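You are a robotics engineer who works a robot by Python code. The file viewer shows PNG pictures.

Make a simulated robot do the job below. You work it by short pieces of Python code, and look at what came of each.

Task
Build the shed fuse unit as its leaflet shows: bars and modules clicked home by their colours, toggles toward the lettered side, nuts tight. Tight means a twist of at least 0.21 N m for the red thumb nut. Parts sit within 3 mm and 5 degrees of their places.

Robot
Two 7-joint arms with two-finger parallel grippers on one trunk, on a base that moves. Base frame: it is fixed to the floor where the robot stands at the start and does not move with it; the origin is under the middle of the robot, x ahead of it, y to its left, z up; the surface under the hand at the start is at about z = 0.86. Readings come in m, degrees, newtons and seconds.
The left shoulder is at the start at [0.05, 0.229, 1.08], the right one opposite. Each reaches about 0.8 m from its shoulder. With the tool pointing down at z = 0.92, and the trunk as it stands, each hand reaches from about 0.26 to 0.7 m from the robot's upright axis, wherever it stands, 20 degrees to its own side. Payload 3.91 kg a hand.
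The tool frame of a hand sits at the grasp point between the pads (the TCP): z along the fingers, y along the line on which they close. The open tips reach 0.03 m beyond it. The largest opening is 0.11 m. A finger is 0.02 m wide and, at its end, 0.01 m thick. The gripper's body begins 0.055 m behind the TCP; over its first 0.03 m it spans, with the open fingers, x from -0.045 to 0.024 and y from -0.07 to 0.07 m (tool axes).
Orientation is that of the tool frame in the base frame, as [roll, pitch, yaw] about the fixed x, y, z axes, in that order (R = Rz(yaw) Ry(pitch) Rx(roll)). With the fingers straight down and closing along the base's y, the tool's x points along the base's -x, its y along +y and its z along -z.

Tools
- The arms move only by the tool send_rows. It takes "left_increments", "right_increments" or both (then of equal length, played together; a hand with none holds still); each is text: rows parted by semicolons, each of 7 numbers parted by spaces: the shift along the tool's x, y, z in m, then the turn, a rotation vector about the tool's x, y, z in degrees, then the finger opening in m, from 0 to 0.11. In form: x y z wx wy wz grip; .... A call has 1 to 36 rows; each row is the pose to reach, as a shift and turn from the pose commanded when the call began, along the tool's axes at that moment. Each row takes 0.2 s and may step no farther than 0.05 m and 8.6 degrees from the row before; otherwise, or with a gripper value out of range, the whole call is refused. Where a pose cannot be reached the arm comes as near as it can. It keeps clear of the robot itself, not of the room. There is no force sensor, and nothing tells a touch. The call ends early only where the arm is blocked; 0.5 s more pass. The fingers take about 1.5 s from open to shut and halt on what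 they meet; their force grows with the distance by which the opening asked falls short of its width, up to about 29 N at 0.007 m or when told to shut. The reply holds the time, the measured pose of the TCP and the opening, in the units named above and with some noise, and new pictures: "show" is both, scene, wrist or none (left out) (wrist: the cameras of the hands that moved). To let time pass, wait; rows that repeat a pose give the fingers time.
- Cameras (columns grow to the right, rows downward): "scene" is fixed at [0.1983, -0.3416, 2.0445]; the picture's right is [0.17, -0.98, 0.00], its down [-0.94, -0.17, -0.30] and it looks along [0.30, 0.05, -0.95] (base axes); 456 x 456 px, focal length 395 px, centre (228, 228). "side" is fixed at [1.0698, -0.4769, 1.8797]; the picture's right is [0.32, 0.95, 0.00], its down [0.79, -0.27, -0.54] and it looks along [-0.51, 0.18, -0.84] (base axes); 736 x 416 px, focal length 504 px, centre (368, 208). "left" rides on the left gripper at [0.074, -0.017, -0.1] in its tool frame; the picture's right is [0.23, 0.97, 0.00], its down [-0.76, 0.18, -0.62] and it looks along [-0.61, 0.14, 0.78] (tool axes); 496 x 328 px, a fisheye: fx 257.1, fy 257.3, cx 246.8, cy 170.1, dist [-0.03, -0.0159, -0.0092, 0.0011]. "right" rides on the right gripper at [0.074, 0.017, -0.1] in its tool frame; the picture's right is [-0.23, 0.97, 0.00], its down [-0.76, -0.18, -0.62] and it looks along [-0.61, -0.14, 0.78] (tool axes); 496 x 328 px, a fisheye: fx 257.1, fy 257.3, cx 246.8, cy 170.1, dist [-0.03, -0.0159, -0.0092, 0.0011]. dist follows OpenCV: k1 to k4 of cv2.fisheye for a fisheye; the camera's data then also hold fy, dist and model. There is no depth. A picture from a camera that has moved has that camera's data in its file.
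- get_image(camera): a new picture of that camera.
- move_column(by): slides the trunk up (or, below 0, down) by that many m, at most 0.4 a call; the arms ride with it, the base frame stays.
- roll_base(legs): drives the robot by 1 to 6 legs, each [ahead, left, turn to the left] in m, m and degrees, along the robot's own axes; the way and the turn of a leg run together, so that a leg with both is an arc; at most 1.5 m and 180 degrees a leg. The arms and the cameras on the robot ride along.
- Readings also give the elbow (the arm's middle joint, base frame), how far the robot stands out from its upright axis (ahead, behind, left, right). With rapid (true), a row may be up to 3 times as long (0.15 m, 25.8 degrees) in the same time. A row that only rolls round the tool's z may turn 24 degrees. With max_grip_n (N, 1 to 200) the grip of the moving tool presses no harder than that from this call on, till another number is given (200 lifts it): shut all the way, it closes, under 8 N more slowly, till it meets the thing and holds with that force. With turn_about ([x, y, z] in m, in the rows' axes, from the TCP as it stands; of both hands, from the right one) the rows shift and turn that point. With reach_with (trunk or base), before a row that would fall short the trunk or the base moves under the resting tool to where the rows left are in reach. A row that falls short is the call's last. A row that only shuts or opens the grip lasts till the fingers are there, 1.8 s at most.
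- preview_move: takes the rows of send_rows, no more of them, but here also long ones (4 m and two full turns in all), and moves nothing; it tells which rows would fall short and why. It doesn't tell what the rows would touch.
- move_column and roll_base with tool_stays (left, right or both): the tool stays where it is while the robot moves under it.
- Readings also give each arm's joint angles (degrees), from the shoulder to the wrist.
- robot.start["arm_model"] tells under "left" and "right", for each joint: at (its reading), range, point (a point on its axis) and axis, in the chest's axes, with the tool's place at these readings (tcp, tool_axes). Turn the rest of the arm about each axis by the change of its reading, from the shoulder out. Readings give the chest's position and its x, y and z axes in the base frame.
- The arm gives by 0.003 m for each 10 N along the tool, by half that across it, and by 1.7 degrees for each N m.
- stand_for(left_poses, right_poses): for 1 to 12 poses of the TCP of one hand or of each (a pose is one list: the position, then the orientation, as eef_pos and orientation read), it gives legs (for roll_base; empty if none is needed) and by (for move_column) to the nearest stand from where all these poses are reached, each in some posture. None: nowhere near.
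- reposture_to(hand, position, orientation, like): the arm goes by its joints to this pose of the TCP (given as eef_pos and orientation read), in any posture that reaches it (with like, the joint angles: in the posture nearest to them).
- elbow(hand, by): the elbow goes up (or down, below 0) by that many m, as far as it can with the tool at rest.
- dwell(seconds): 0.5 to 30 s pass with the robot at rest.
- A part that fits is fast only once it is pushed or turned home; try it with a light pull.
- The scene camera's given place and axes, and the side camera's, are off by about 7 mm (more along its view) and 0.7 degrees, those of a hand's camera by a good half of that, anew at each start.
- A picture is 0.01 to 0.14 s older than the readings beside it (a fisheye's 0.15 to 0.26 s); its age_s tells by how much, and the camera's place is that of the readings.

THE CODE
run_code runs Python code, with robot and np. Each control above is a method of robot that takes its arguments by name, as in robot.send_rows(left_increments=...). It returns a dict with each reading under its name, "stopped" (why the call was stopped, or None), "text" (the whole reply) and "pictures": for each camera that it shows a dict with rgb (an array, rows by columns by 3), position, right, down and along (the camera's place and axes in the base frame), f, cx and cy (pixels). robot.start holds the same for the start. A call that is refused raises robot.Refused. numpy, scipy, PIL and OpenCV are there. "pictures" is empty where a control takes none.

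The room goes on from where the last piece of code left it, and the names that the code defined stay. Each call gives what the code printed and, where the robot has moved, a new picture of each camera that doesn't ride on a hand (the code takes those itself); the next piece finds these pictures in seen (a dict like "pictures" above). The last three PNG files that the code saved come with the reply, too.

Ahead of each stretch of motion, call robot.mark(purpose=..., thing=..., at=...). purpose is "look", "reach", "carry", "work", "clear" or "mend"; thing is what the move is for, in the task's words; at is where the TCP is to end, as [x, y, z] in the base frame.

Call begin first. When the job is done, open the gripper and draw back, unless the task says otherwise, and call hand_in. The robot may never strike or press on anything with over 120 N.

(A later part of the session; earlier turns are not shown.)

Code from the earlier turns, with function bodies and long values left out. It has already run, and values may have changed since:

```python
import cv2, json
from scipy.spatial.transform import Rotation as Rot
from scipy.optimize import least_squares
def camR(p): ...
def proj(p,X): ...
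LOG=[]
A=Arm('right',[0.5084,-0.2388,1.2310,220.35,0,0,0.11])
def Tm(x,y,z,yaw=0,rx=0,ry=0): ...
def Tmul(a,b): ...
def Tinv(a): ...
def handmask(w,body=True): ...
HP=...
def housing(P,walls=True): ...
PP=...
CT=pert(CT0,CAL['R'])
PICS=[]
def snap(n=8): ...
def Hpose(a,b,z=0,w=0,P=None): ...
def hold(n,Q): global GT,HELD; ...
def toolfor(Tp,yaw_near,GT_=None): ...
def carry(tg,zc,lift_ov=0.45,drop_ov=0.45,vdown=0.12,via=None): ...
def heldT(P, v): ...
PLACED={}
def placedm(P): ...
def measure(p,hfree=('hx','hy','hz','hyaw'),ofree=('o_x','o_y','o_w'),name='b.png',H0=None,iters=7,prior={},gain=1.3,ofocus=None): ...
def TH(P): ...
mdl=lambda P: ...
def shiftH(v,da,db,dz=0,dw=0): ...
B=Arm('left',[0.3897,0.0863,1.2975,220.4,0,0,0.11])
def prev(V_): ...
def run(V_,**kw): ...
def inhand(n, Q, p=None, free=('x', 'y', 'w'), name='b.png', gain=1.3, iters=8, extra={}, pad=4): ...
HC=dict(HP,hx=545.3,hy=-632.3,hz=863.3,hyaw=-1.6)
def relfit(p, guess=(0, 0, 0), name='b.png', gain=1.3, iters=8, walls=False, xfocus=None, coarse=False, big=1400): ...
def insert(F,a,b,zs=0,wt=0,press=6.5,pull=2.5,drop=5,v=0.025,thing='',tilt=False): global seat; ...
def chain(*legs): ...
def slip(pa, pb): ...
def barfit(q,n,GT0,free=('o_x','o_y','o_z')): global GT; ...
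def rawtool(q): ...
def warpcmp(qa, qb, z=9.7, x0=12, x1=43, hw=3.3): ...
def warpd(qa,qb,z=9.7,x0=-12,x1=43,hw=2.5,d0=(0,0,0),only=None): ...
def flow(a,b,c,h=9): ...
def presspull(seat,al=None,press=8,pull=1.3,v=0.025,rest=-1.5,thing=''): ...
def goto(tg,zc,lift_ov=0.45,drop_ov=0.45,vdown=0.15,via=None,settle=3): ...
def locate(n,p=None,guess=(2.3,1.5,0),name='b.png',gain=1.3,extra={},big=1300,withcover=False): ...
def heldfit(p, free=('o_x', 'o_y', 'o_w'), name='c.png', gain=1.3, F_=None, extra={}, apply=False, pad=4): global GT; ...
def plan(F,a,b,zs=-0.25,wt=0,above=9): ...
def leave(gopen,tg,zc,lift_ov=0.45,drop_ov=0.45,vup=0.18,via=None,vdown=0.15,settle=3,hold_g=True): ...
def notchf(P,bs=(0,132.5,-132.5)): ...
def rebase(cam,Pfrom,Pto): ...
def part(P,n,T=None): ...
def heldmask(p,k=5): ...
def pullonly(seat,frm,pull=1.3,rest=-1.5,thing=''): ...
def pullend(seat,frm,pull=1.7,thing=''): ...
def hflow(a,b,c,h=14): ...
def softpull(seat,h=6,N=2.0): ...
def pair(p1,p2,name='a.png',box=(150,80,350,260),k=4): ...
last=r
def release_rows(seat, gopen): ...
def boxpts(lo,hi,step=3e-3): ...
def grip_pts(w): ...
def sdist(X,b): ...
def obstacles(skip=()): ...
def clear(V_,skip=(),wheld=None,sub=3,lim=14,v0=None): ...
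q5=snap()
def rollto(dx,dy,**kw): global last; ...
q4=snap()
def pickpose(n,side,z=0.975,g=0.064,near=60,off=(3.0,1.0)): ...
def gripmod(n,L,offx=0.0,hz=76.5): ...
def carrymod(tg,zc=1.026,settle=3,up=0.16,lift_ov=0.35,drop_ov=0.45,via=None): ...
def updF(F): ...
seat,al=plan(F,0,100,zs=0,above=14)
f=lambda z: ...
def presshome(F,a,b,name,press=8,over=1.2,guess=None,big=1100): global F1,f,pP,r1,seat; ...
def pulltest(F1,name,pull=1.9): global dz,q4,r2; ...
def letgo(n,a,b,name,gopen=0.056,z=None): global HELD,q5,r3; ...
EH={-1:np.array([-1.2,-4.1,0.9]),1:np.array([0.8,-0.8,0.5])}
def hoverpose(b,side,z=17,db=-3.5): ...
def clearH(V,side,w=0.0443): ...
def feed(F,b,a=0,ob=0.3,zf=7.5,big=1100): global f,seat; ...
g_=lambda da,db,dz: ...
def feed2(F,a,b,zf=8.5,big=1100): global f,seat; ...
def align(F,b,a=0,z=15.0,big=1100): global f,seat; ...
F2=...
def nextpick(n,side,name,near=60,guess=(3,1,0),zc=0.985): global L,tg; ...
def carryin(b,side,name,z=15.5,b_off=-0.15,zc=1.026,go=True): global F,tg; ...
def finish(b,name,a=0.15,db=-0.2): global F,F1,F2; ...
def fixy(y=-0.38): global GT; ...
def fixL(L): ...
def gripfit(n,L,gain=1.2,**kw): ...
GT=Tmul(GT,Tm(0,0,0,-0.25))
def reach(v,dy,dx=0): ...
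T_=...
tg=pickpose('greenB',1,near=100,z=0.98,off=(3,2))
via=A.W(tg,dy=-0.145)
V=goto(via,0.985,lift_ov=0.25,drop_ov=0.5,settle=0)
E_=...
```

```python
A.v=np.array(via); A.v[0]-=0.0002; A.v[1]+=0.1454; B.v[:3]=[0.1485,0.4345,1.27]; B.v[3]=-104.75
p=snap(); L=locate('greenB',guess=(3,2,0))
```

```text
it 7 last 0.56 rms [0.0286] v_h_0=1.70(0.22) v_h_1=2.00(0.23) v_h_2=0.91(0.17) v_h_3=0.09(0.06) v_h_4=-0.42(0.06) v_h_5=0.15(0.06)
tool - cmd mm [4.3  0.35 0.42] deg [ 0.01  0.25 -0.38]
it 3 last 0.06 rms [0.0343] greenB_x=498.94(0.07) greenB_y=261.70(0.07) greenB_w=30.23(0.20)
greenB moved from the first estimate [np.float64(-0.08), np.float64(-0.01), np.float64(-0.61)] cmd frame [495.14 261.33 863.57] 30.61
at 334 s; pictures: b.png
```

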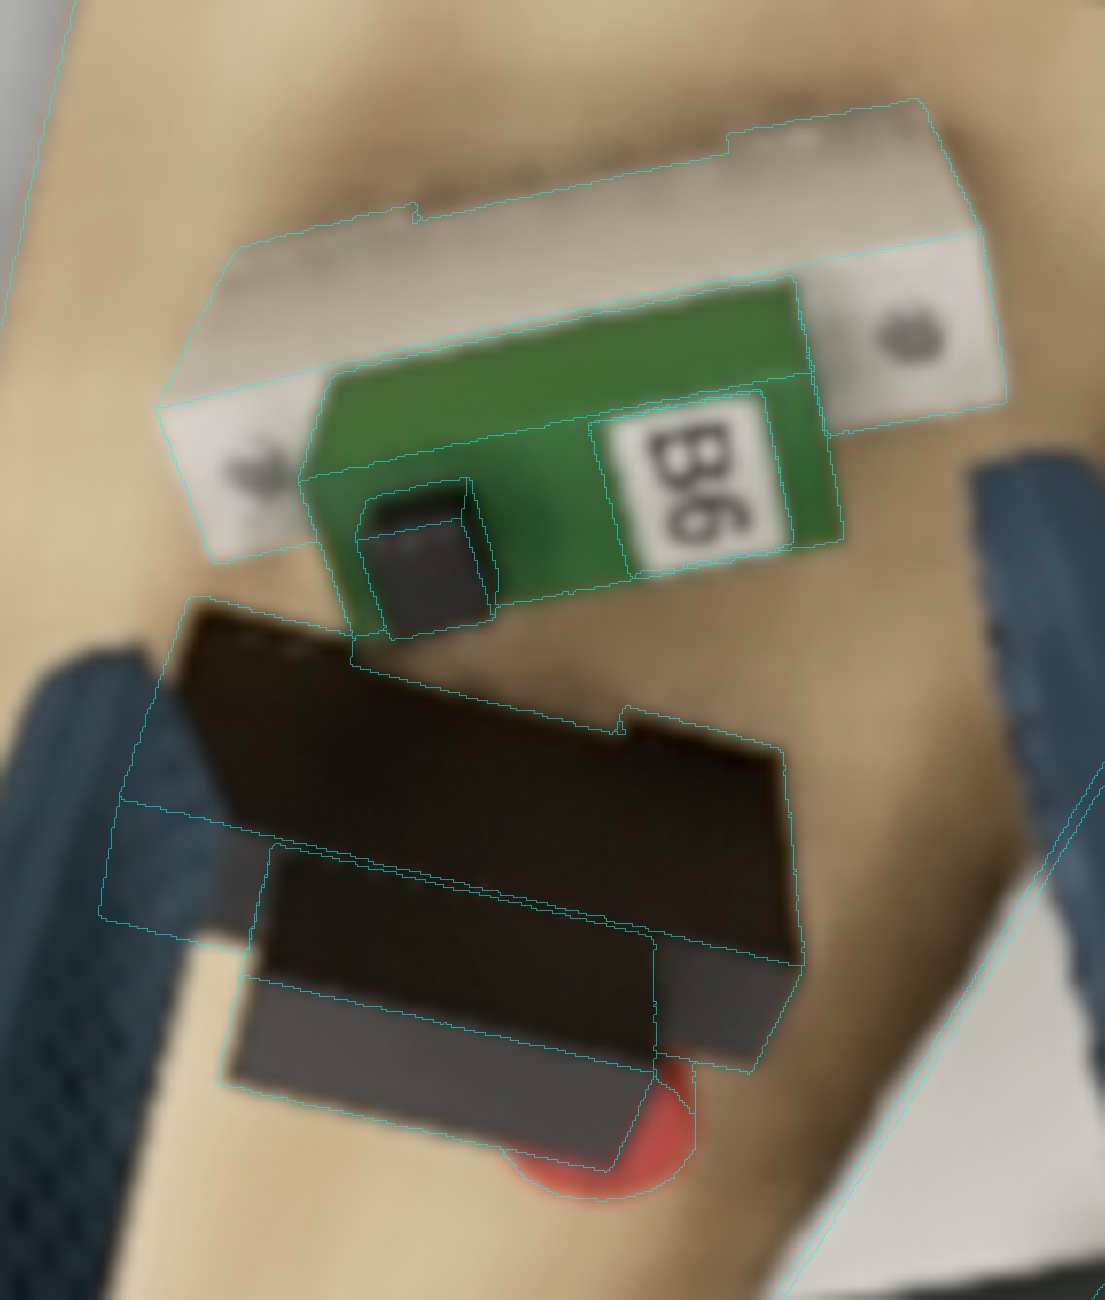

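```python
Q=gripfit('greenB',L); EH[1]=np.array([1.0,-0.4,1.0])
tg=hoverpose(-90,1,z=22,db=-4); V=carrymod(tg,drop_ov=0.28); prev(V); res=clearH(V,1)
```

```text
pos [495.14 261.33 863.57] -> [495.08 261.57 864.09]
greenB/finger 2.9@1.0
t 335.7 cmd [  0.4955   0.2618   0.9406 120.6085   0.       0.       0.032 ] err mm [-0.3  1.3  2.7] deg [-0.    0.    0.29] w 0.0443 
   q [85.5, -4.9, -97.5, 33.9, -86.6, 82.4, -41.9] elb [0.4193, -0.024, 1.1731] chest z 1.198
it 6 last 0.08 rms [0.0307] greenB_x=496.02(0.08) greenB_y=259.24(0.15) greenB_z=-1.68(0.24) greenB_w=30.08(0.16)
in hand: origin [-2.48 -0.92 78.27] 
 [[-0.0092  1.      0.    ]
 [ 1.      0.0092  0.    ]
 [ 0.      0.     -1.    ]]
it 6 last 0.08 rms [0.0311] greenB_x=495.84(0.06) greenB_y=259.67(0.05) greenB_w=30.15(0.15)
in hand: origin [-2.02 -0.85 77.41] 
 [[-0.0081  1.      0.    ]
 [ 1.      0.0081  0.    ]
 [ 0.      0.     -1.    ]]
32 rows: every row is in reach
board/held -0.8@0.0; P:purple/finger 4.8@29.0; P:purple/held 6.0@27.7; H:rib/held 11.4@29.0; P:orangeB/held 11.7@24.3; P:greenA/held 13.5@23.3
at 336 s; pictures: scene, side, b.png
```

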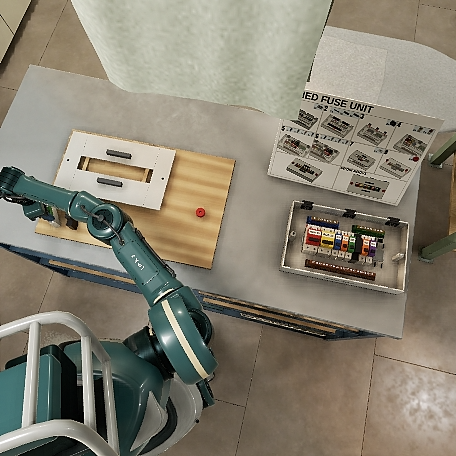

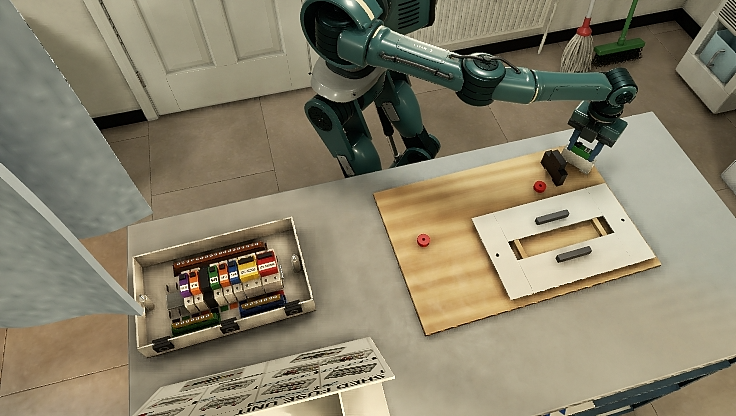

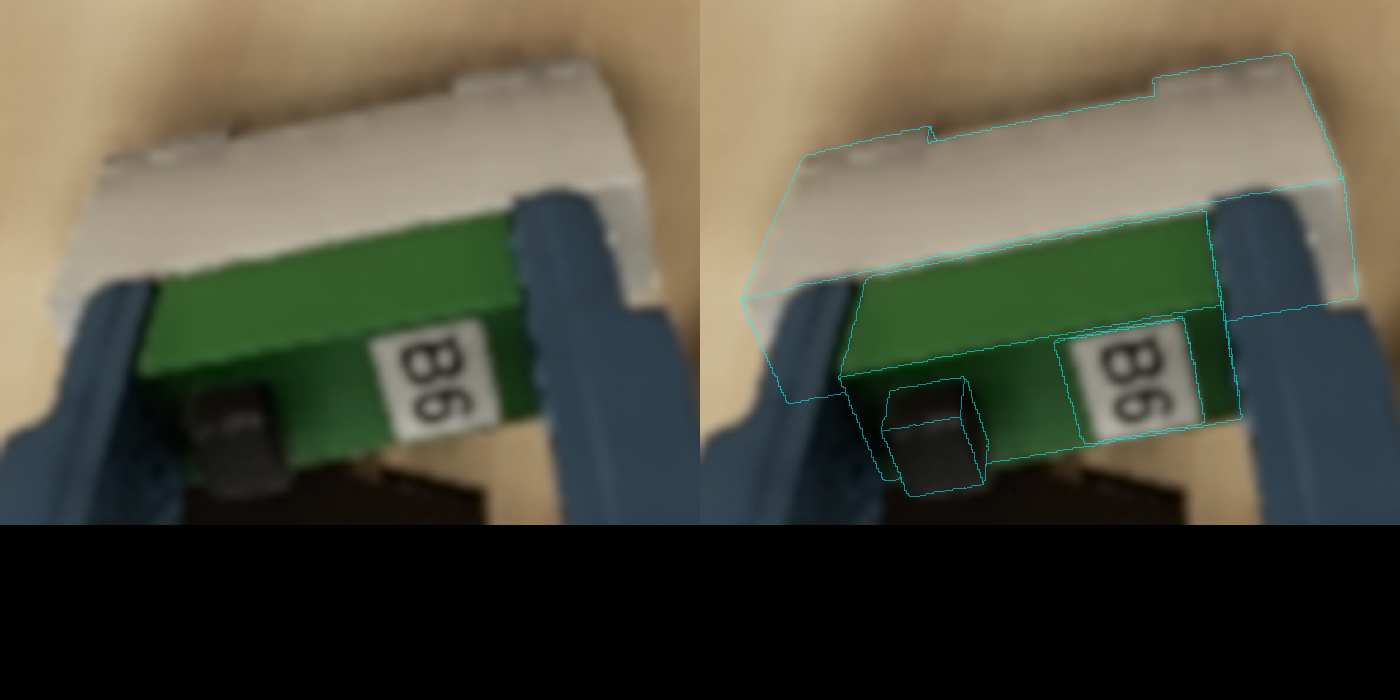

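```python
GT=Tmul(GT,Tm(0,0,0,0.25)); tg=hoverpose(-90,1,z=22,db=-4); V=carrymod(tg,drop_ov=0.28)
robot.mark(purpose='carry',thing='second green module, to its slot',at=[tg[0],tg[1]+0.004,tg[2]-0.021])
run(V); p=snap(); F=relfit(p,guess=EH[1],walls=True,coarse=True,big=1200); P_=heldfit(p,free=('o_x','o_y','o_w'),gain=1.2)
```

```text
t 342.8 cmd [ 0.5426 -0.7232  0.9624 88.6129  0.      0.      0.032 ] err mm [1.9 0.1 1.8] deg [-0.2   0.2   0.29] w 0.0443 
   q [101.2, 119.7, -98.1, 49.2, -95.6, 87.8, -118.6] elb [0.2941, -0.5582, 1.1691] chest z 1.1991
it 4 last 0.07 rms [0.0287] v_h_0=1.74(0.07) v_h_1=0.74(0.06) v_h_2=-1.67(0.04) v_h_3=0.12(0.02) v_h_4=0.13(0.02) v_h_5=-0.45(0.02)
tool - cmd mm [ 3.16 -0.3   2.58] deg [0.16 0.14 0.43]
greenB in housing frame: a,b,z [  1.97 -93.63  23.58] yaw,ry,rx [0.43 0.15 0.16]
it 3 last 0.04 rms [0.043] o_x=-0.15(0.08) o_y=0.09(0.08) o_w=-0.05(0.21)
refit: in tool [-1.93 -0.53 77.41] in housing [  1.82 -93.54  23.58] [0.39 0.15 0.16]
at 343 s; pictures: scene, side, b.png, c.png
```

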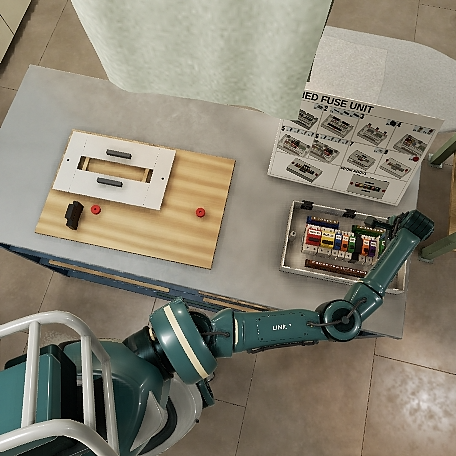

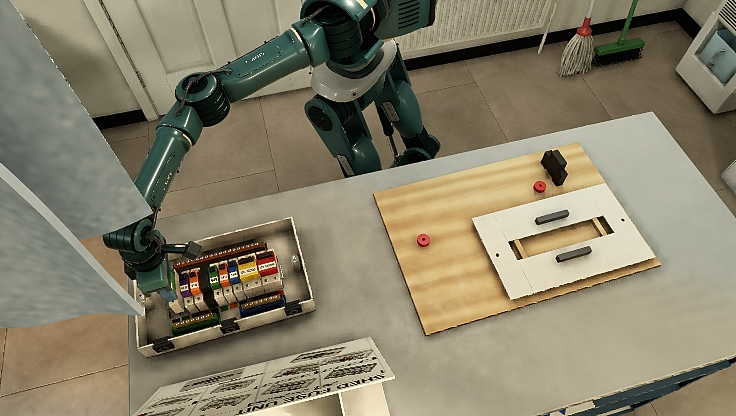

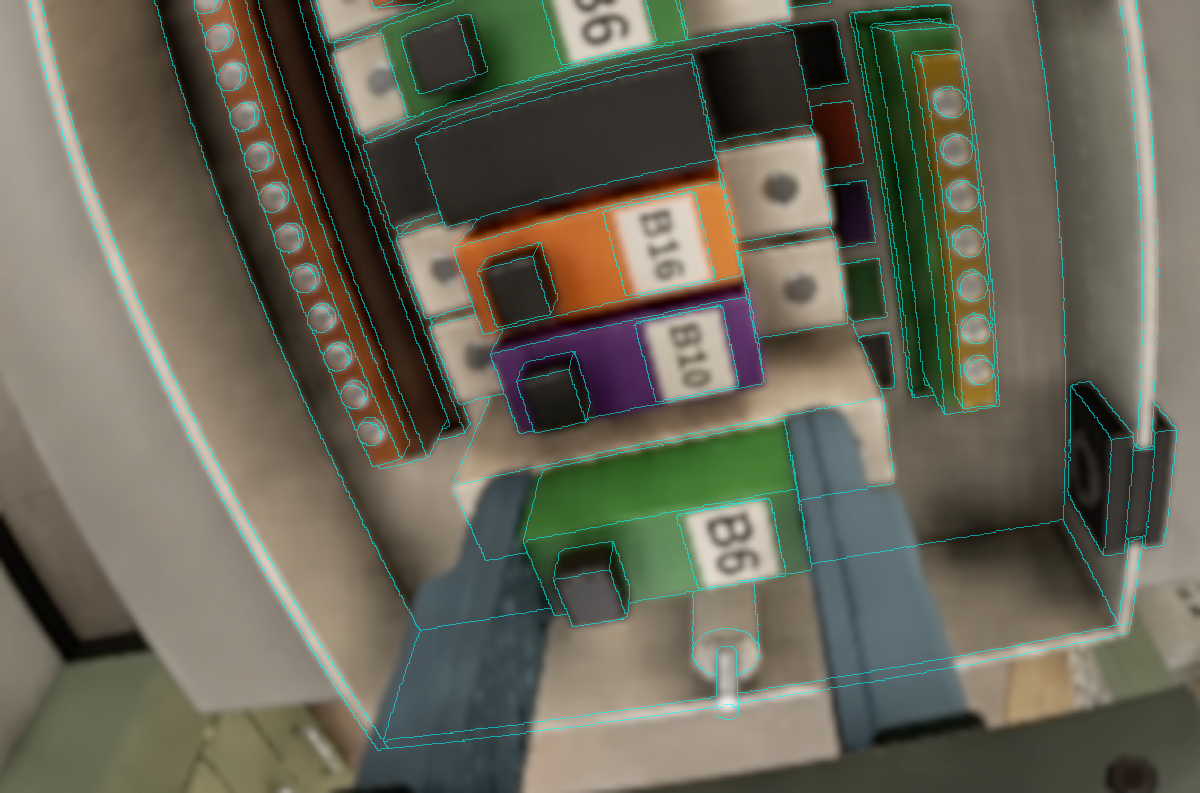

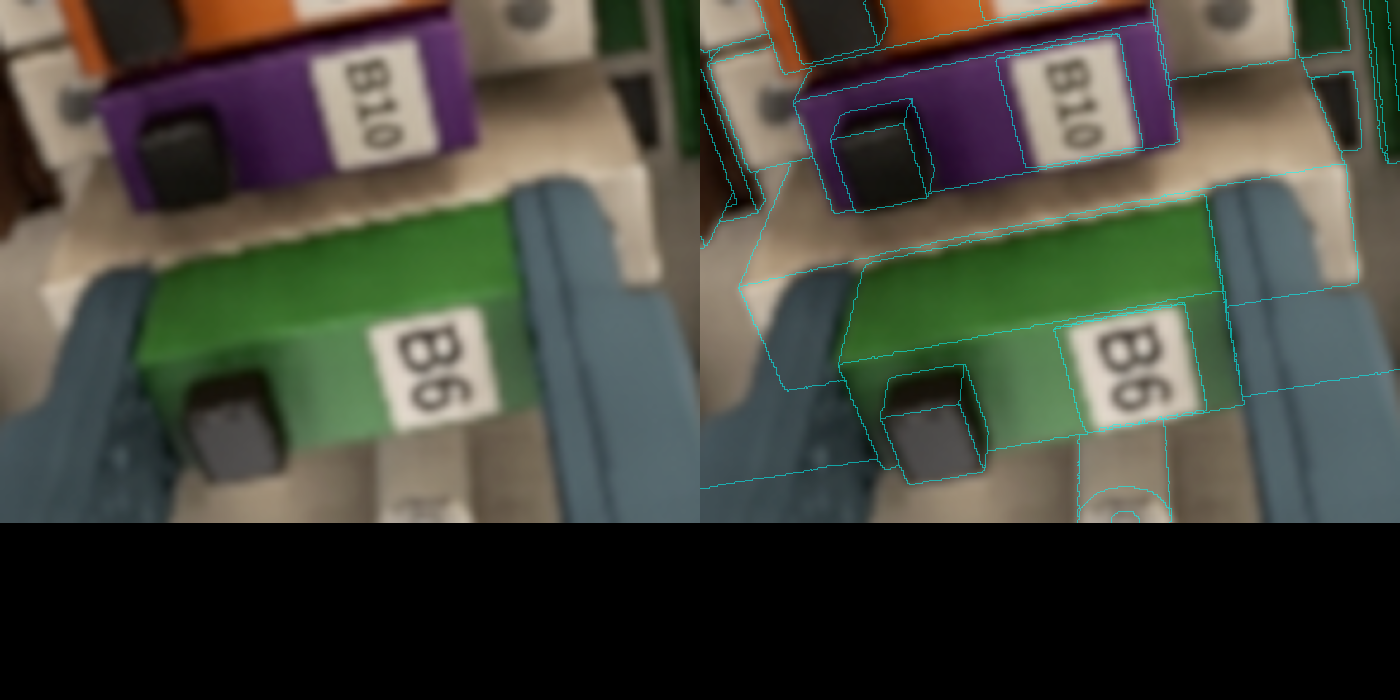

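```python
F=align(F,-90.3,a=0.3,z=15.5)
```

```text
t 344.5 err [ 1.6 -0.3  4.1]
it 8 last 0.26 rms [0.0293] v_h_0=-0.44(0.07) v_h_1=0.87(0.07) v_h_2=0.40(0.04) v_h_3=-0.01(0.02) v_h_4=0.10(0.02) v_h_5=-0.42(0.02)
tool - cmd mm [ 2.71 -1.19  2.85] deg [0.04 0.18 0.39]
greenB in housing frame: a,b,z [ -0.14 -91.36  15.77] yaw,ry,rx [-0.05  0.18  0.03]
at 345 s; pictures: scene, side, b.png
```

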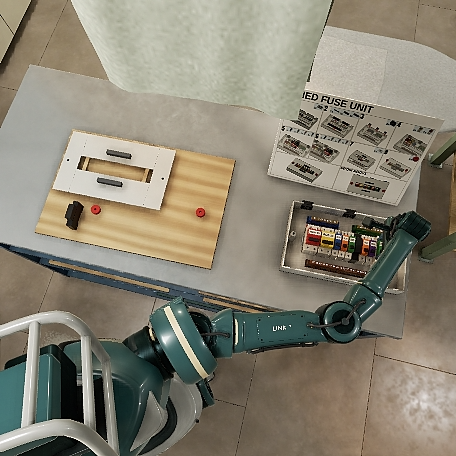

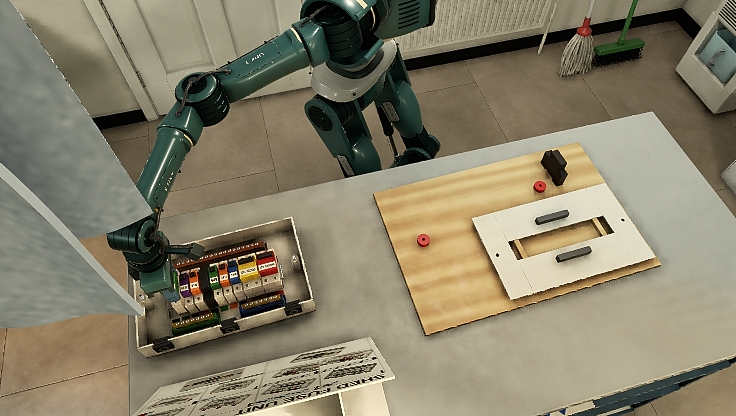

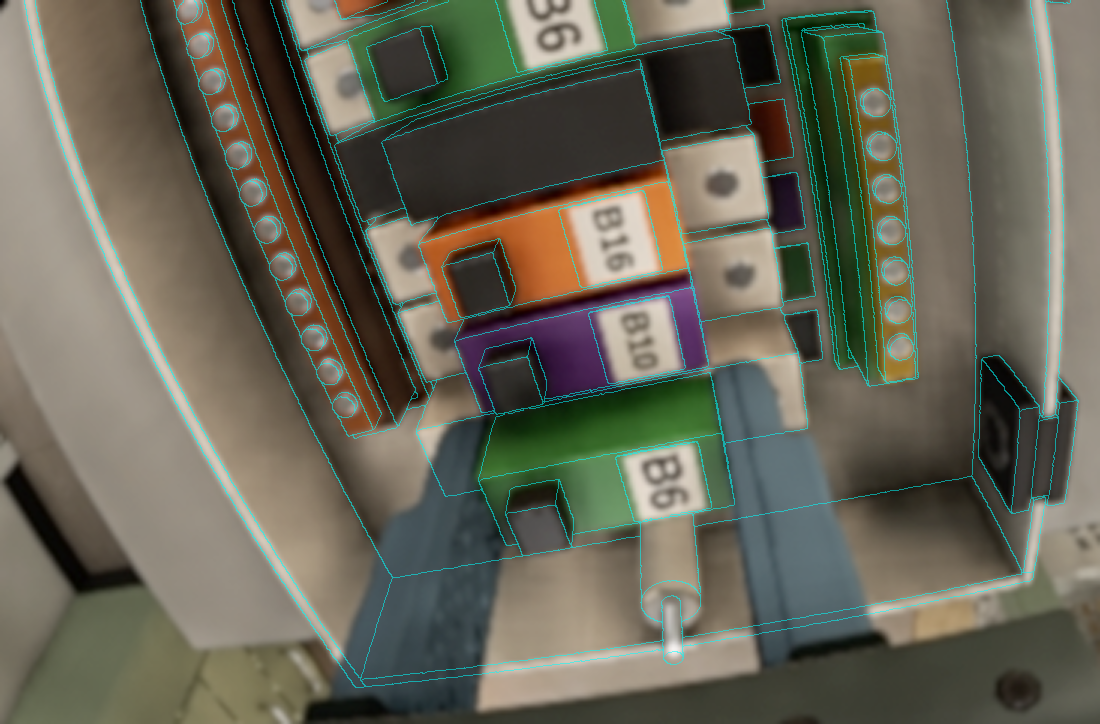

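```python
def feed2(F,a,b,zf=8.5,big=1100):
    global seat,f
    seat,al=plan(F,a,b,zs=0,above=30); seat[3]=A.v[3] if abs(seat[3]-A.v[3])<0.25 else seat[3]; f=lambda z:shiftH(seat,0,0,z); e=(F['Tt'][1]-A.v[:3])*1e3; z0=F['pos'][2]
    zs_=np.linspace(z0,zf,5)[1:]; zs_[0]=z0-0.6
    r=A.send(np.vstack([f(z) for z in zs_]+[f(zf)]*2)); p=snap()
    F_=relfit(p,guess=e+np.array([0,0,2.0]),walls=True,big=big,coarse=True)
    return relfit(p,guess=(F_['Tt'][1]-A.v[:3])*1e3,walls=True,big=big)
ok=finish(-90,'second green module',a=0.3,db=-0.1); print(ok)
```

```text
t 345.8 cmd [ 0.5414 -0.7188  0.9471 88.1798  0.      0.      0.032 ] err mm [4.6 0.5 2.6] deg [-0.29  0.21  0.32] w 0.0443 
   q [102.6, 120.5, -101.0, 50.7, -95.1, 86.0, -117.1] elb [0.2909, -0.5589, 1.1663] chest z 1.1991
it 6 last 0.02 rms [0.0287] v_h_0=-0.32(0.06) v_h_1=-0.81(0.06) v_h_2=1.32(0.03) v_h_3=-0.01(0.02) v_h_4=0.13(0.02) v_h_5=-0.35(0.02)
tool - cmd mm [ 2.64 -1.4   3.32] deg [0.02 0.11 0.36]
greenB in housing frame: a,b,z [  0.2  -90.58   8.97] yaw,ry,rx [-0.08  0.11  0.02]
it 5 last 0.07 rms [0.0286] v_h_0=-0.34(0.06) v_h_1=0.06(0.06) v_h_2=0.03(0.03) v_h_3=0.02(0.02) v_h_4=0.14(0.02) v_h_5=-0.34(0.02)
tool - cmd mm [ 2.62 -1.44  3.31] deg [0.05 0.09 0.35]
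greenB in housing frame: a,b,z [  0.2  -90.59   8.96] yaw,ry,rx [-0.08  0.09  0.05]
t 347.5 cmd [ 0.5415 -0.7183  0.9311 88.1798  0.      0.      0.032 ] err mm [ 3.2 -0.  11.2] deg [-0.2   0.01  0.22] w 0.0443 
   q [103.8, 120.0, -103.4, 49.5, -94.5, 84.6, -117.7] elb [0.2923, -0.5549, 1.1608] chest z 1.1984
it 8 last 0.13 rms [0.0288] v_h_0=-0.76(0.06) v_h_1=0.51(0.05) v_h_2=-0.17(0.03) v_h_3=-0.00(0.02) v_h_4=0.31(0.02) v_h_5=-0.27(0.02)
tool - cmd mm [ 2.5  -1.74 10.76] deg [-0.02 -0.08  0.41]
greenB in housing frame: a,b,z [  0.39 -90.48   0.45] yaw,ry,rx [-0.03 -0.08 -0.02]
it 8 last 0.09 rms [0.0287] v_h_0=-0.66(0.06) v_h_1=0.12(0.05) v_h_2=0.02(0.03) v_h_3=0.04(0.02) v_h_4=0.29(0.02) v_h_5=-0.25(0.02)
tool - cmd mm [ 2.48 -1.8   1.71] deg [ 0.02 -0.08  0.38]
greenB in housing frame: a,b,z [  0.37 -90.49   0.44] yaw,ry,rx [-0.05 -0.08  0.02]
t 348.6 reading moved [0. 0. 0.] picture moved [-0.01 -0.01 -0.  ]
True
at 349 s; pictures: scene, side, b.png, c.png
```

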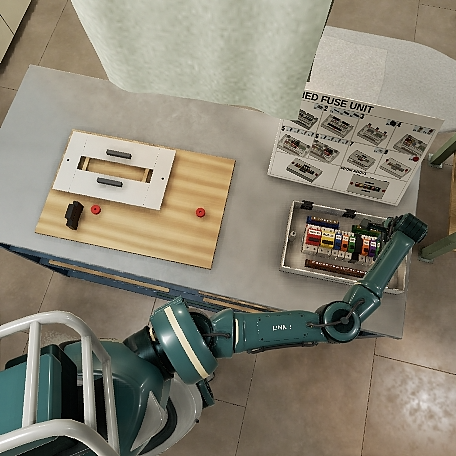

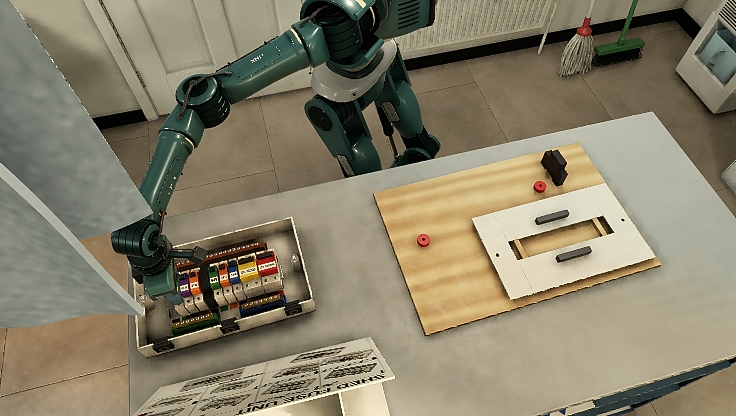

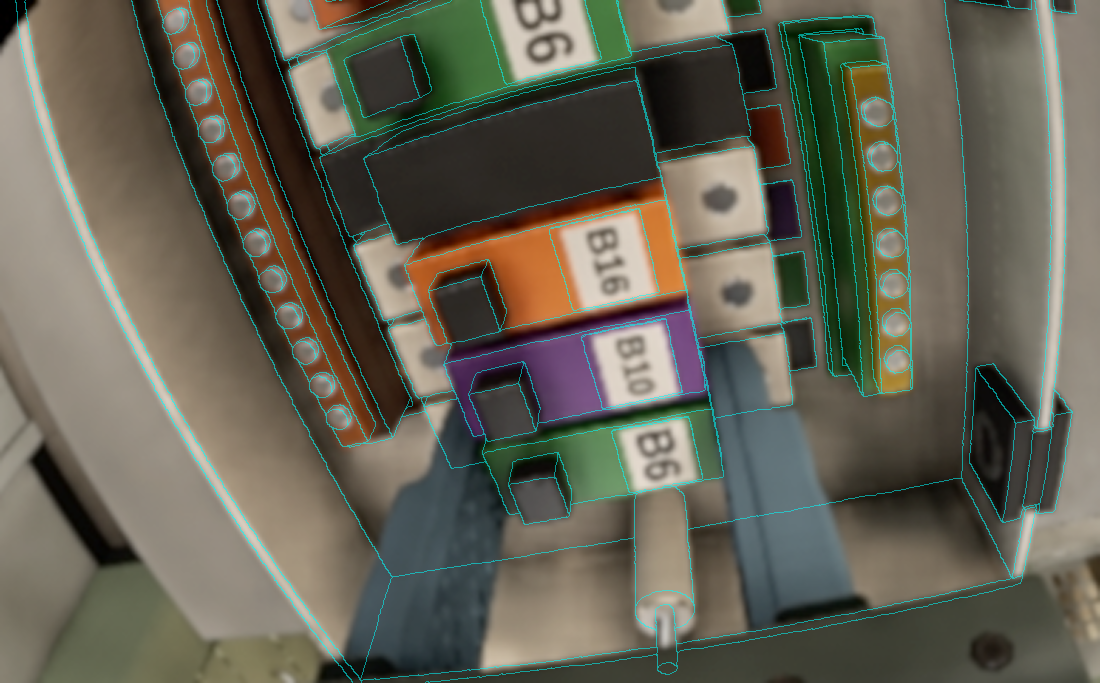

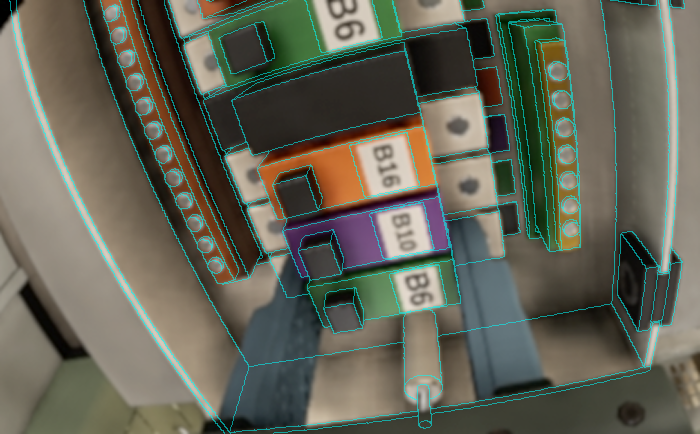

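```python
PP['blankA_w']=PP['blankA_w']+180 if PP['blankA_w']<-90 else PP['blankA_w']
F3=letgo('greenB',0,-90,'second green module',z=0.7); pair(q4,q5,box=(170,90,320,240),k=5)
if (F3['Th'][1]-F2['Th'][1])[2]>0.0007: L=nextpick('blankA',1,'second black blank',near=90,guess=(3.5,0.5,0))
```

```text
it 6 last 0.08 rms [0.0328] v_h_0=-0.53(0.06) v_h_1=-0.43(0.06) v_h_2=-1.18(0.03) v_h_3=0.12(0.02) v_h_4=0.41(0.02) v_h_5=-0.23(0.02)
tool - cmd mm [ 3.2  -0.69  3.19] deg [ 0.07 -0.2   0.43]
t 349.4 w 0.0563 spring-back: reading [-0.1 -0.1  0.4] picture [0.69 1.13 1.48]
it 6 last 0.33 rms [0.0527] o_x=-0.31(0.15) o_y=-1.25(0.38) o_z=-1.33(0.51) o_w=0.00(0.44)
greenB left at [ -0.31 -91.25  -0.63   0.  ]
27 rows: every row is in reach
P:purple/finger 1.7@0.0; P:greenB/finger 1.7@0.0
too close
at 349 s; pictures: scene, side, b.png, a.png
```

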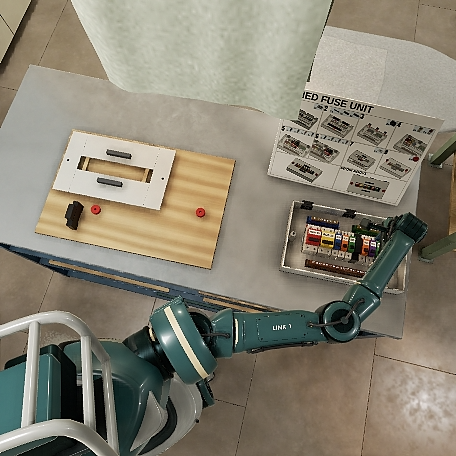

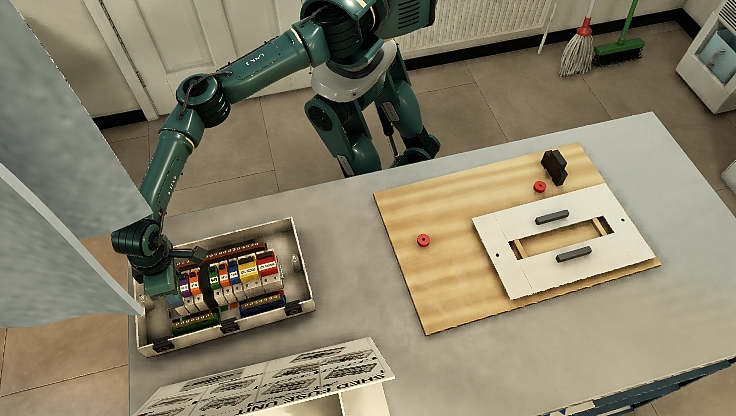

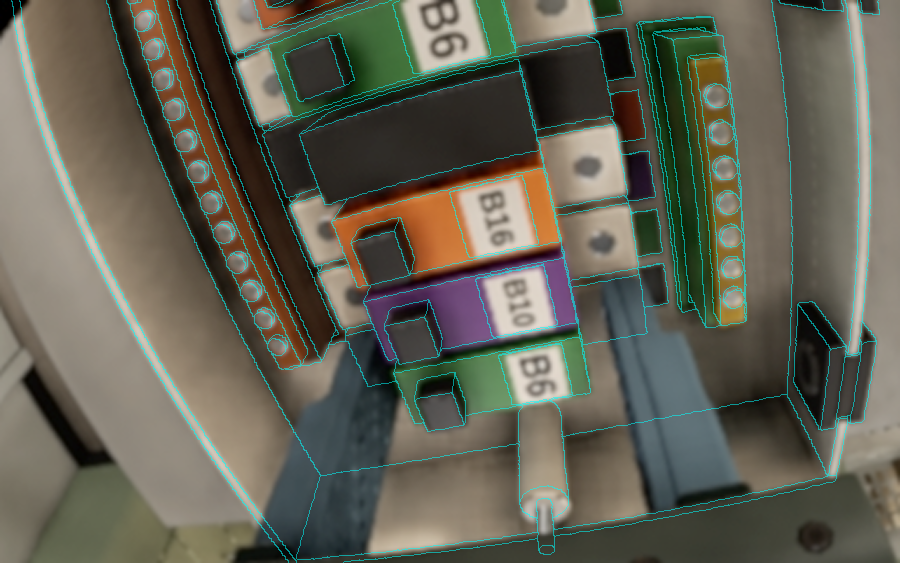

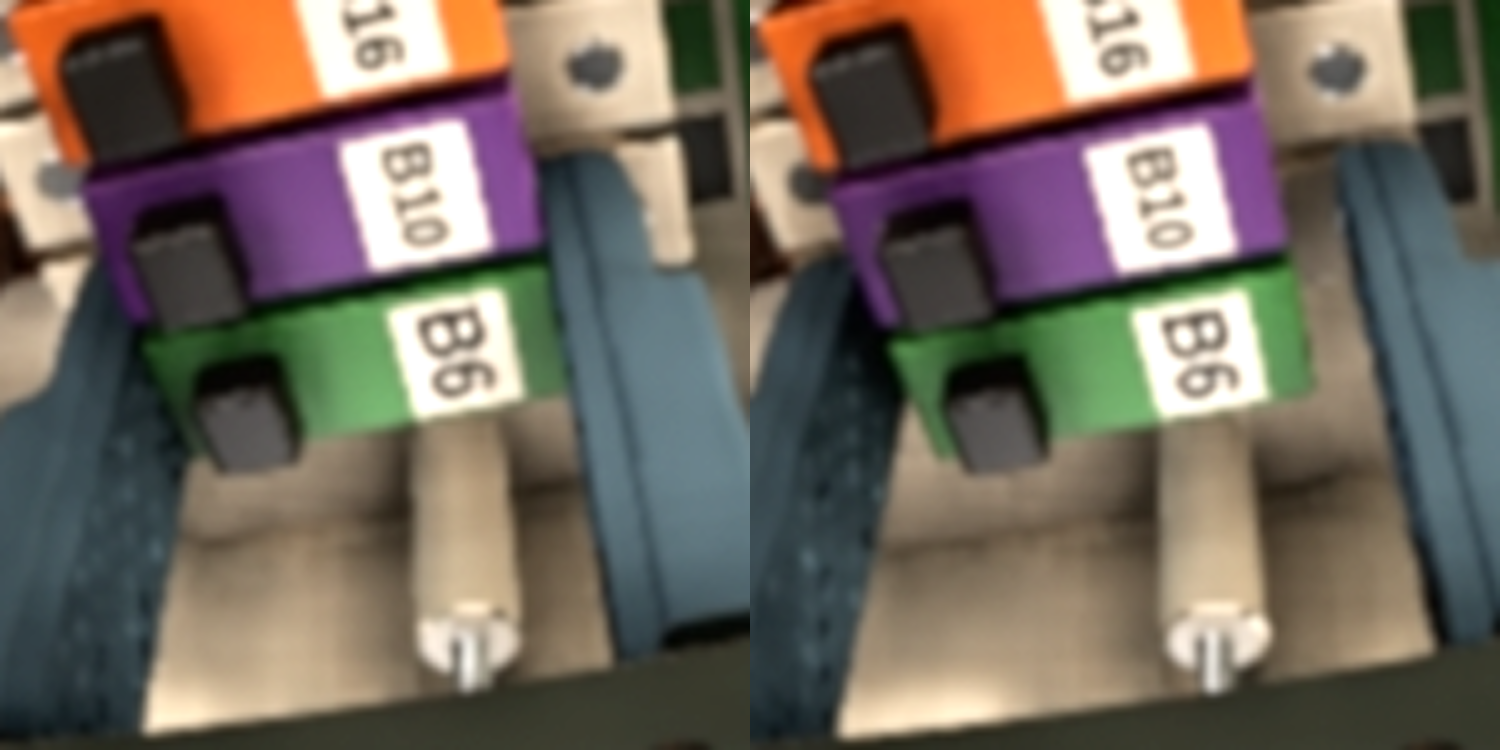

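```python
from scipy.ndimage import map_coordinates
def difft(qa,qb,Fcam,P,placed):
    # camera shift between two hand pictures, by warping one onto the other over the modelled depth
    boxes=housing(P)+[b for n,(a,b_,z,w) in placed.items() for b in part(P,n,Hpose(a,b_,z,w,P))]
    hm=cv2.dilate((handmask(qa['w'])|handmask(qb['w'])).astype(np.uint8),np.ones((9,9),np.uint8))>0
    X=[]
    for b in boxes:
        (R,t),lo,hi,mat,kind=b
        if mat in('floor',): continue
        xs=np.arange(lo[0]-0.001,hi[0]+0.001,0.0006); ys=np.arange(lo[1]-0.001,hi[1]+0.001,0.0006)
        if len(xs)*len(ys)>40000 or mat[:4] in('wall','rail','rib','patc','post','stud') or mat[0]=='f': continue
        G=np.stack(np.meshgrid(xs,ys),-1).reshape(-1,2); G=np.c_[G,np.full(len(G),hi[2])]@R.T+t
        X.append(G)
    X=np.vstack(X); c=Fcam['position']
    vis=np.ones(len(X),bool)
    for b in boxes:
        (R,t),lo,hi,mat,kind=b; o=(X-t)@R; d=(c-X)@R; d=np.where(np.abs(d)<1e-9,1e-9,d); t1=(lo-o)/d; t2=(hi-o)/d
        tn=np.minimum(t1,t2).max(1); tf=np.maximum(t1,t2).min(1); vis&=~((tf>np.maximum(tn,0.012))&(tn<1))
    X=X[vis]; uv=proj(Fcam,X); m=(uv[:,0]>30)&(uv[:,0]<466)&(uv[:,1]>8)&(uv[:,1]<320); X=X[m]; uv=uv[m]; m=~hm[uv[:,1].round().astype(int),uv[:,0].round().astype(int)]; X=X[m][::3]; uv=uv[m][::3]
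    def hp(im):
        g=np.log(im.astype(np.float32)+25); return cv2.GaussianBlur(g,(0,0),0.8)-cv2.GaussianBlur(g,(0,0),3)
    a,b=hp(qa['rgb']),hp(qb['rgb']); smp=lambda im,uv:np.stack([map_coordinates(im[...,k],[uv[:,1],uv[:,0]],order=1) for k in range(3)],1)
    A_=smp(a,uv); Tt=Tmul((camR(Fcam).T,c),Tinv((camR(CT).T,CT['position'])))[1]
    def res(x):
        Rm=Rot.from_rotvec(x[3:],degrees=True).as_matrix(); Y=(X-Tt-x[:3]*1e-3)@Rm+Tt
        return np.r_[(smp(b,proj(Fcam,Y))-A_).ravel(),x[3:]*0.3]
    s=least_squares(res,np.zeros(6),diff_step=None,x_scale=[1,1,1,.3,.3,.3],loss='soft_l1',f_scale=0.03,jac=lambda x:np.stack([(res(x+h)-res(x-h))/(2*h.sum()) for h in np.diag([.1,.1,.1,.03,.03,.03])],1))
    return np.round(s.x,2),len(X)
idx=[i for i in range(1,len(PICS)) if abs(PICS[i]['cmd'][6]-0.056)<1e-6 and np.allclose(PICS[i]['cmd'][:3],PICS[i-1]['cmd'][:3])]
names=['red','yellow','blue','orangeA','greenA','blankB','orangeB','purple','greenB']; P0=dict(PP); P0.update(HP); P0.update({k:HC[k] for k in('hx','hy','hz','hyaw')})
keepP=dict(PLACED)
for k,(i,n) in enumerate(zip(idx,names)):
    qa,qb=PICS[i-1],PICS[i]; pl={m:v for m,v in keepP.items() if m not in names[k+1:]}
    g=np.array(EH[-1] if k<2 else ([0.6,-0.3,0] if k<8 else [2.5,-1.8,1.7]))*1e-3
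    cam=dict(qa,position=qa['position']+g)
    print(n,difft(qa,qb,cam,P0,pl),'press->pull',difft(PICS[i-2],qa,cam,P0,pl)[0],qa['r']['right_orientation'],qb['r']['right_orientation'])
```

```text
red (array([ 0.3 , -0.02,  2.67, -0.01, -0.13, -0.02]), 5856) press->pull [-0.    0.02 -0.01 -0.01 -0.01 -0.01] [179.8, 0.0, -91.8] [179.8, 0.0, -91.8]
yellow (array([ 0.55,  0.14,  2.68,  0.03,  0.32, -0.04]), 7275) press->pull [ 0.   -0.    0.   -0.01  0.01 -0.  ] [-179.8, 0.0, -91.5] [179.7, -0.1, -91.6]
blue (array([ 0.12, -0.2 ,  1.36, -0.04, -0.09, -0.02]), 9744) press->pull [ 0.01 -0.02  0.    0.02  0.01  0.  ] [-179.8, 0.3, 88.2] [-179.8, 0.3, 88.2]
orangeA (array([ 0.24, -0.17,  1.51, -0.03, -0.06, -0.02]), 10015) press->pull [ 0.01 -0.01 -0.    0.02  0.01  0.01] [-180.0, 0.4, 87.8] [-180.0, 0.4, 87.8]
greenA (array([-0.06,  1.49,  1.25,  0.07, -0.11,  0.01]), 10067) press->pull [-0.    0.01  0.   -0.01  0.    0.  ] [-180.0, 0.2, 88.1] [-180.0, 0.2, 88.1]
blankB (array([ 0.74,  1.  ,  2.07,  0.04, -0.1 , -0.01]), 9909) press->pull [ 0.08 -0.04  0.01  0.01  0.05  0.01] [-180.0, 0.0, 88.0] [-180.0, 0.0, 88.0]
orangeB (array([ 0.99,  1.21,  1.12,  0.04, -0.05,  0.02]), 10241) press->pull [ 0.01 -0.02  0.    0.01  0.01  0.  ] [-179.9, 0.1, 88.4] [-179.9, 0.1, 88.4]
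purple (array([ 0.14, -0.01,  1.34,  0.  , -0.07,  0.  ]), 10524) press->pull [ 0.01 -0.03 -0.01  0.02  0.01 -0.  ] [-180.0, 0.0, 87.9] [179.9, 0.0, 87.8]
greenB (array([ 0.82,  1.11,  1.54,  0.  , -0.09,  0.04]), 10567) press->pull [ 0.02 -0.01 -0.    0.01  0.02 -0.01] [-180.0, 0.2, 88.4] [-180.0, 0.2, 88.4]
at 349 s; pictures: none, as the robot has not moved
```

```python
tg=pickpose('blankA',1,near=90,off=(3.5,0.5)); V=goto(tg,0.985,lift_ov=0.25,drop_ov=0.5)
robot.mark(purpose='reach',thing='second black blank',at=[tg[0],tg[1],0.941])
run(V); p=snap(); L=locate('blankA',guess=(3.5,0.5,0))
```

```text
t 354.9 cmd [ 0.5002  0.1918  0.975  89.6851  0.      0.      0.064 ] err mm [-0.9  1.4  0. ] deg [-0.3   0.    0.11] w 0.0634 
   q [91.6, 14.4, -99.3, 66.0, -84.9, 82.8, 1.7] elb [0.4846, -0.1032, 1.2004] chest z 1.1963
it 7 last 0.25 rms [0.0186] v_h_0=-3.25(0.20) v_h_1=-0.70(0.16) v_h_2=-1.05(0.15) v_h_3=-0.28(0.05) v_h_4=0.33(0.06) v_h_5=-0.04(0.05)
tool - cmd mm [1.25 1.78 0.8 ] deg [-0.33 -0.16  0.24]
it 3 last 0.06 rms [0.0188] blankA_x=503.61(0.04) blankA_y=192.25(0.03) blankA_w=-0.14(0.08)
blankA moved from the first estimate [np.float64(-0.08), np.float64(-0.01), np.float64(0.17)] cmd frame [502.03 191.11 863.19] -0.38
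at 355 s; pictures: scene, side, b.png
```

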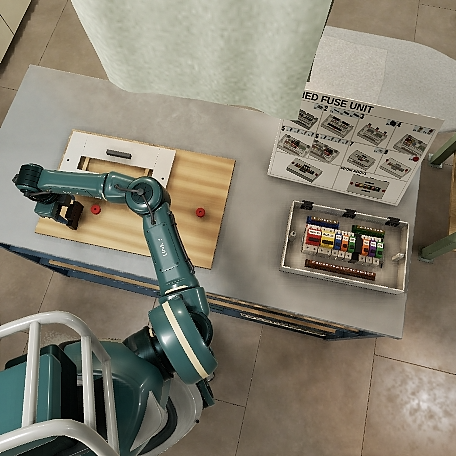

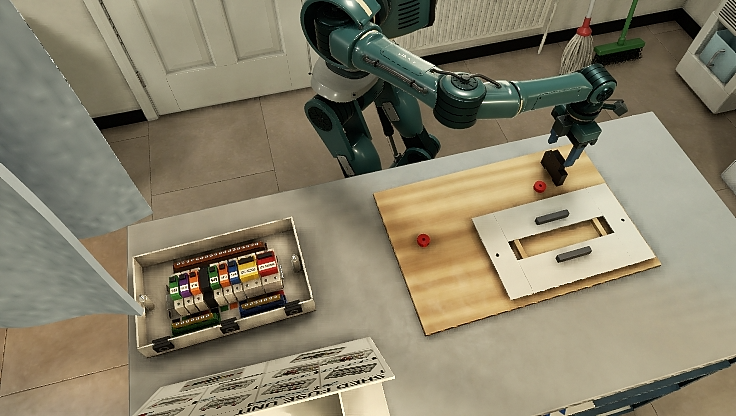

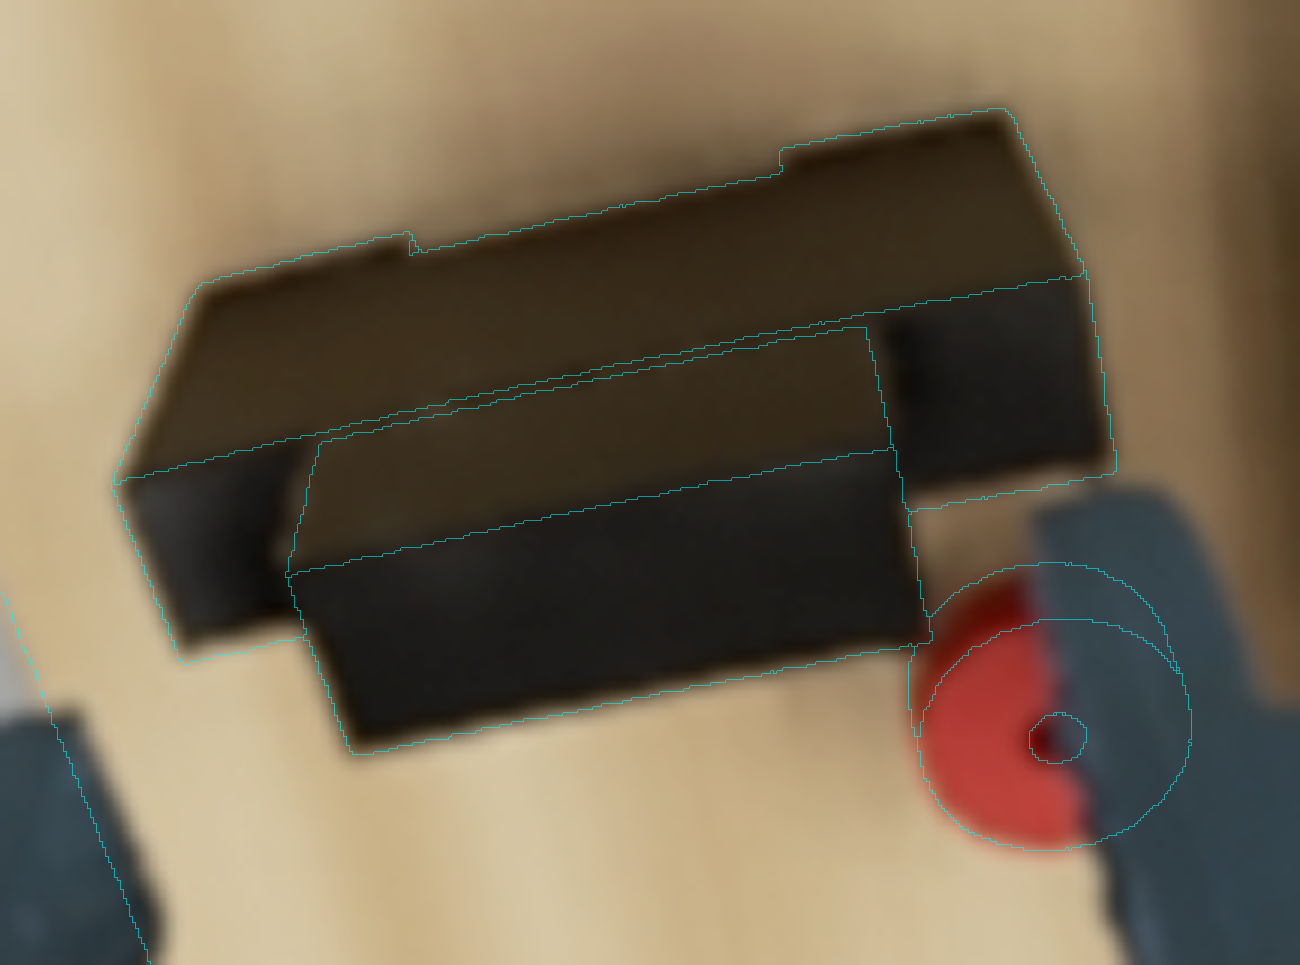

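```python
Q=gripfit('blankA',L,gain=1.8,offx=-0.5); EH[1]=np.array([2.7,-1.2,2.9]); V=carryin(-110,1,'second black blank',go=False,b_off=-0.4)
```

```text
pos [502.03 191.11 863.19] -> [502.15 191.53 864.05]
blankA/finger 2.8@1.0
t 356.9 cmd [ 0.5027  0.191   0.9406 89.6159  0.      0.      0.032 ] err mm [-0.6  0.1 -0.1] deg [-0.3   0.    0.18] w 0.044 
   q [88.5, 14.0, -100.5, 64.3, -86.6, 79.9, 0.7] elb [0.4842, -0.1049, 1.1841] chest z 1.1963
it 7 last 0.03 rms [0.0157] blankA_x=501.79(0.03) blankA_y=191.13(0.06) blankA_z=-1.64(0.09) blankA_w=-0.21(0.06)
in hand: origin [ 0.1  -0.91 78.19] 
 [[ 0.003  1.     0.   ]
 [ 1.    -0.003  0.   ]
 [ 0.     0.    -1.   ]]
it 5 last 0.02 rms [0.0171] blankA_x=501.75(0.03) blankA_y=191.56(0.02) blankA_w=-0.12(0.06)
in hand: origin [ 0.52 -0.94 77.39] 
 [[ 0.0046  1.      0.    ]
 [ 1.     -0.0046  0.    ]
 [ 0.      0.     -1.    ]]
35 rows: every row is in reach
board/held -0.8@0.0; P:greenB/held 2.4@30.0; P:greenB/finger 2.7@30.0; H:rib/held 4.9@32.0; H:rail/held 11.7@32.0; P:purple/held 13.5@23.3
at 357 s; pictures: scene, side, b.png
```

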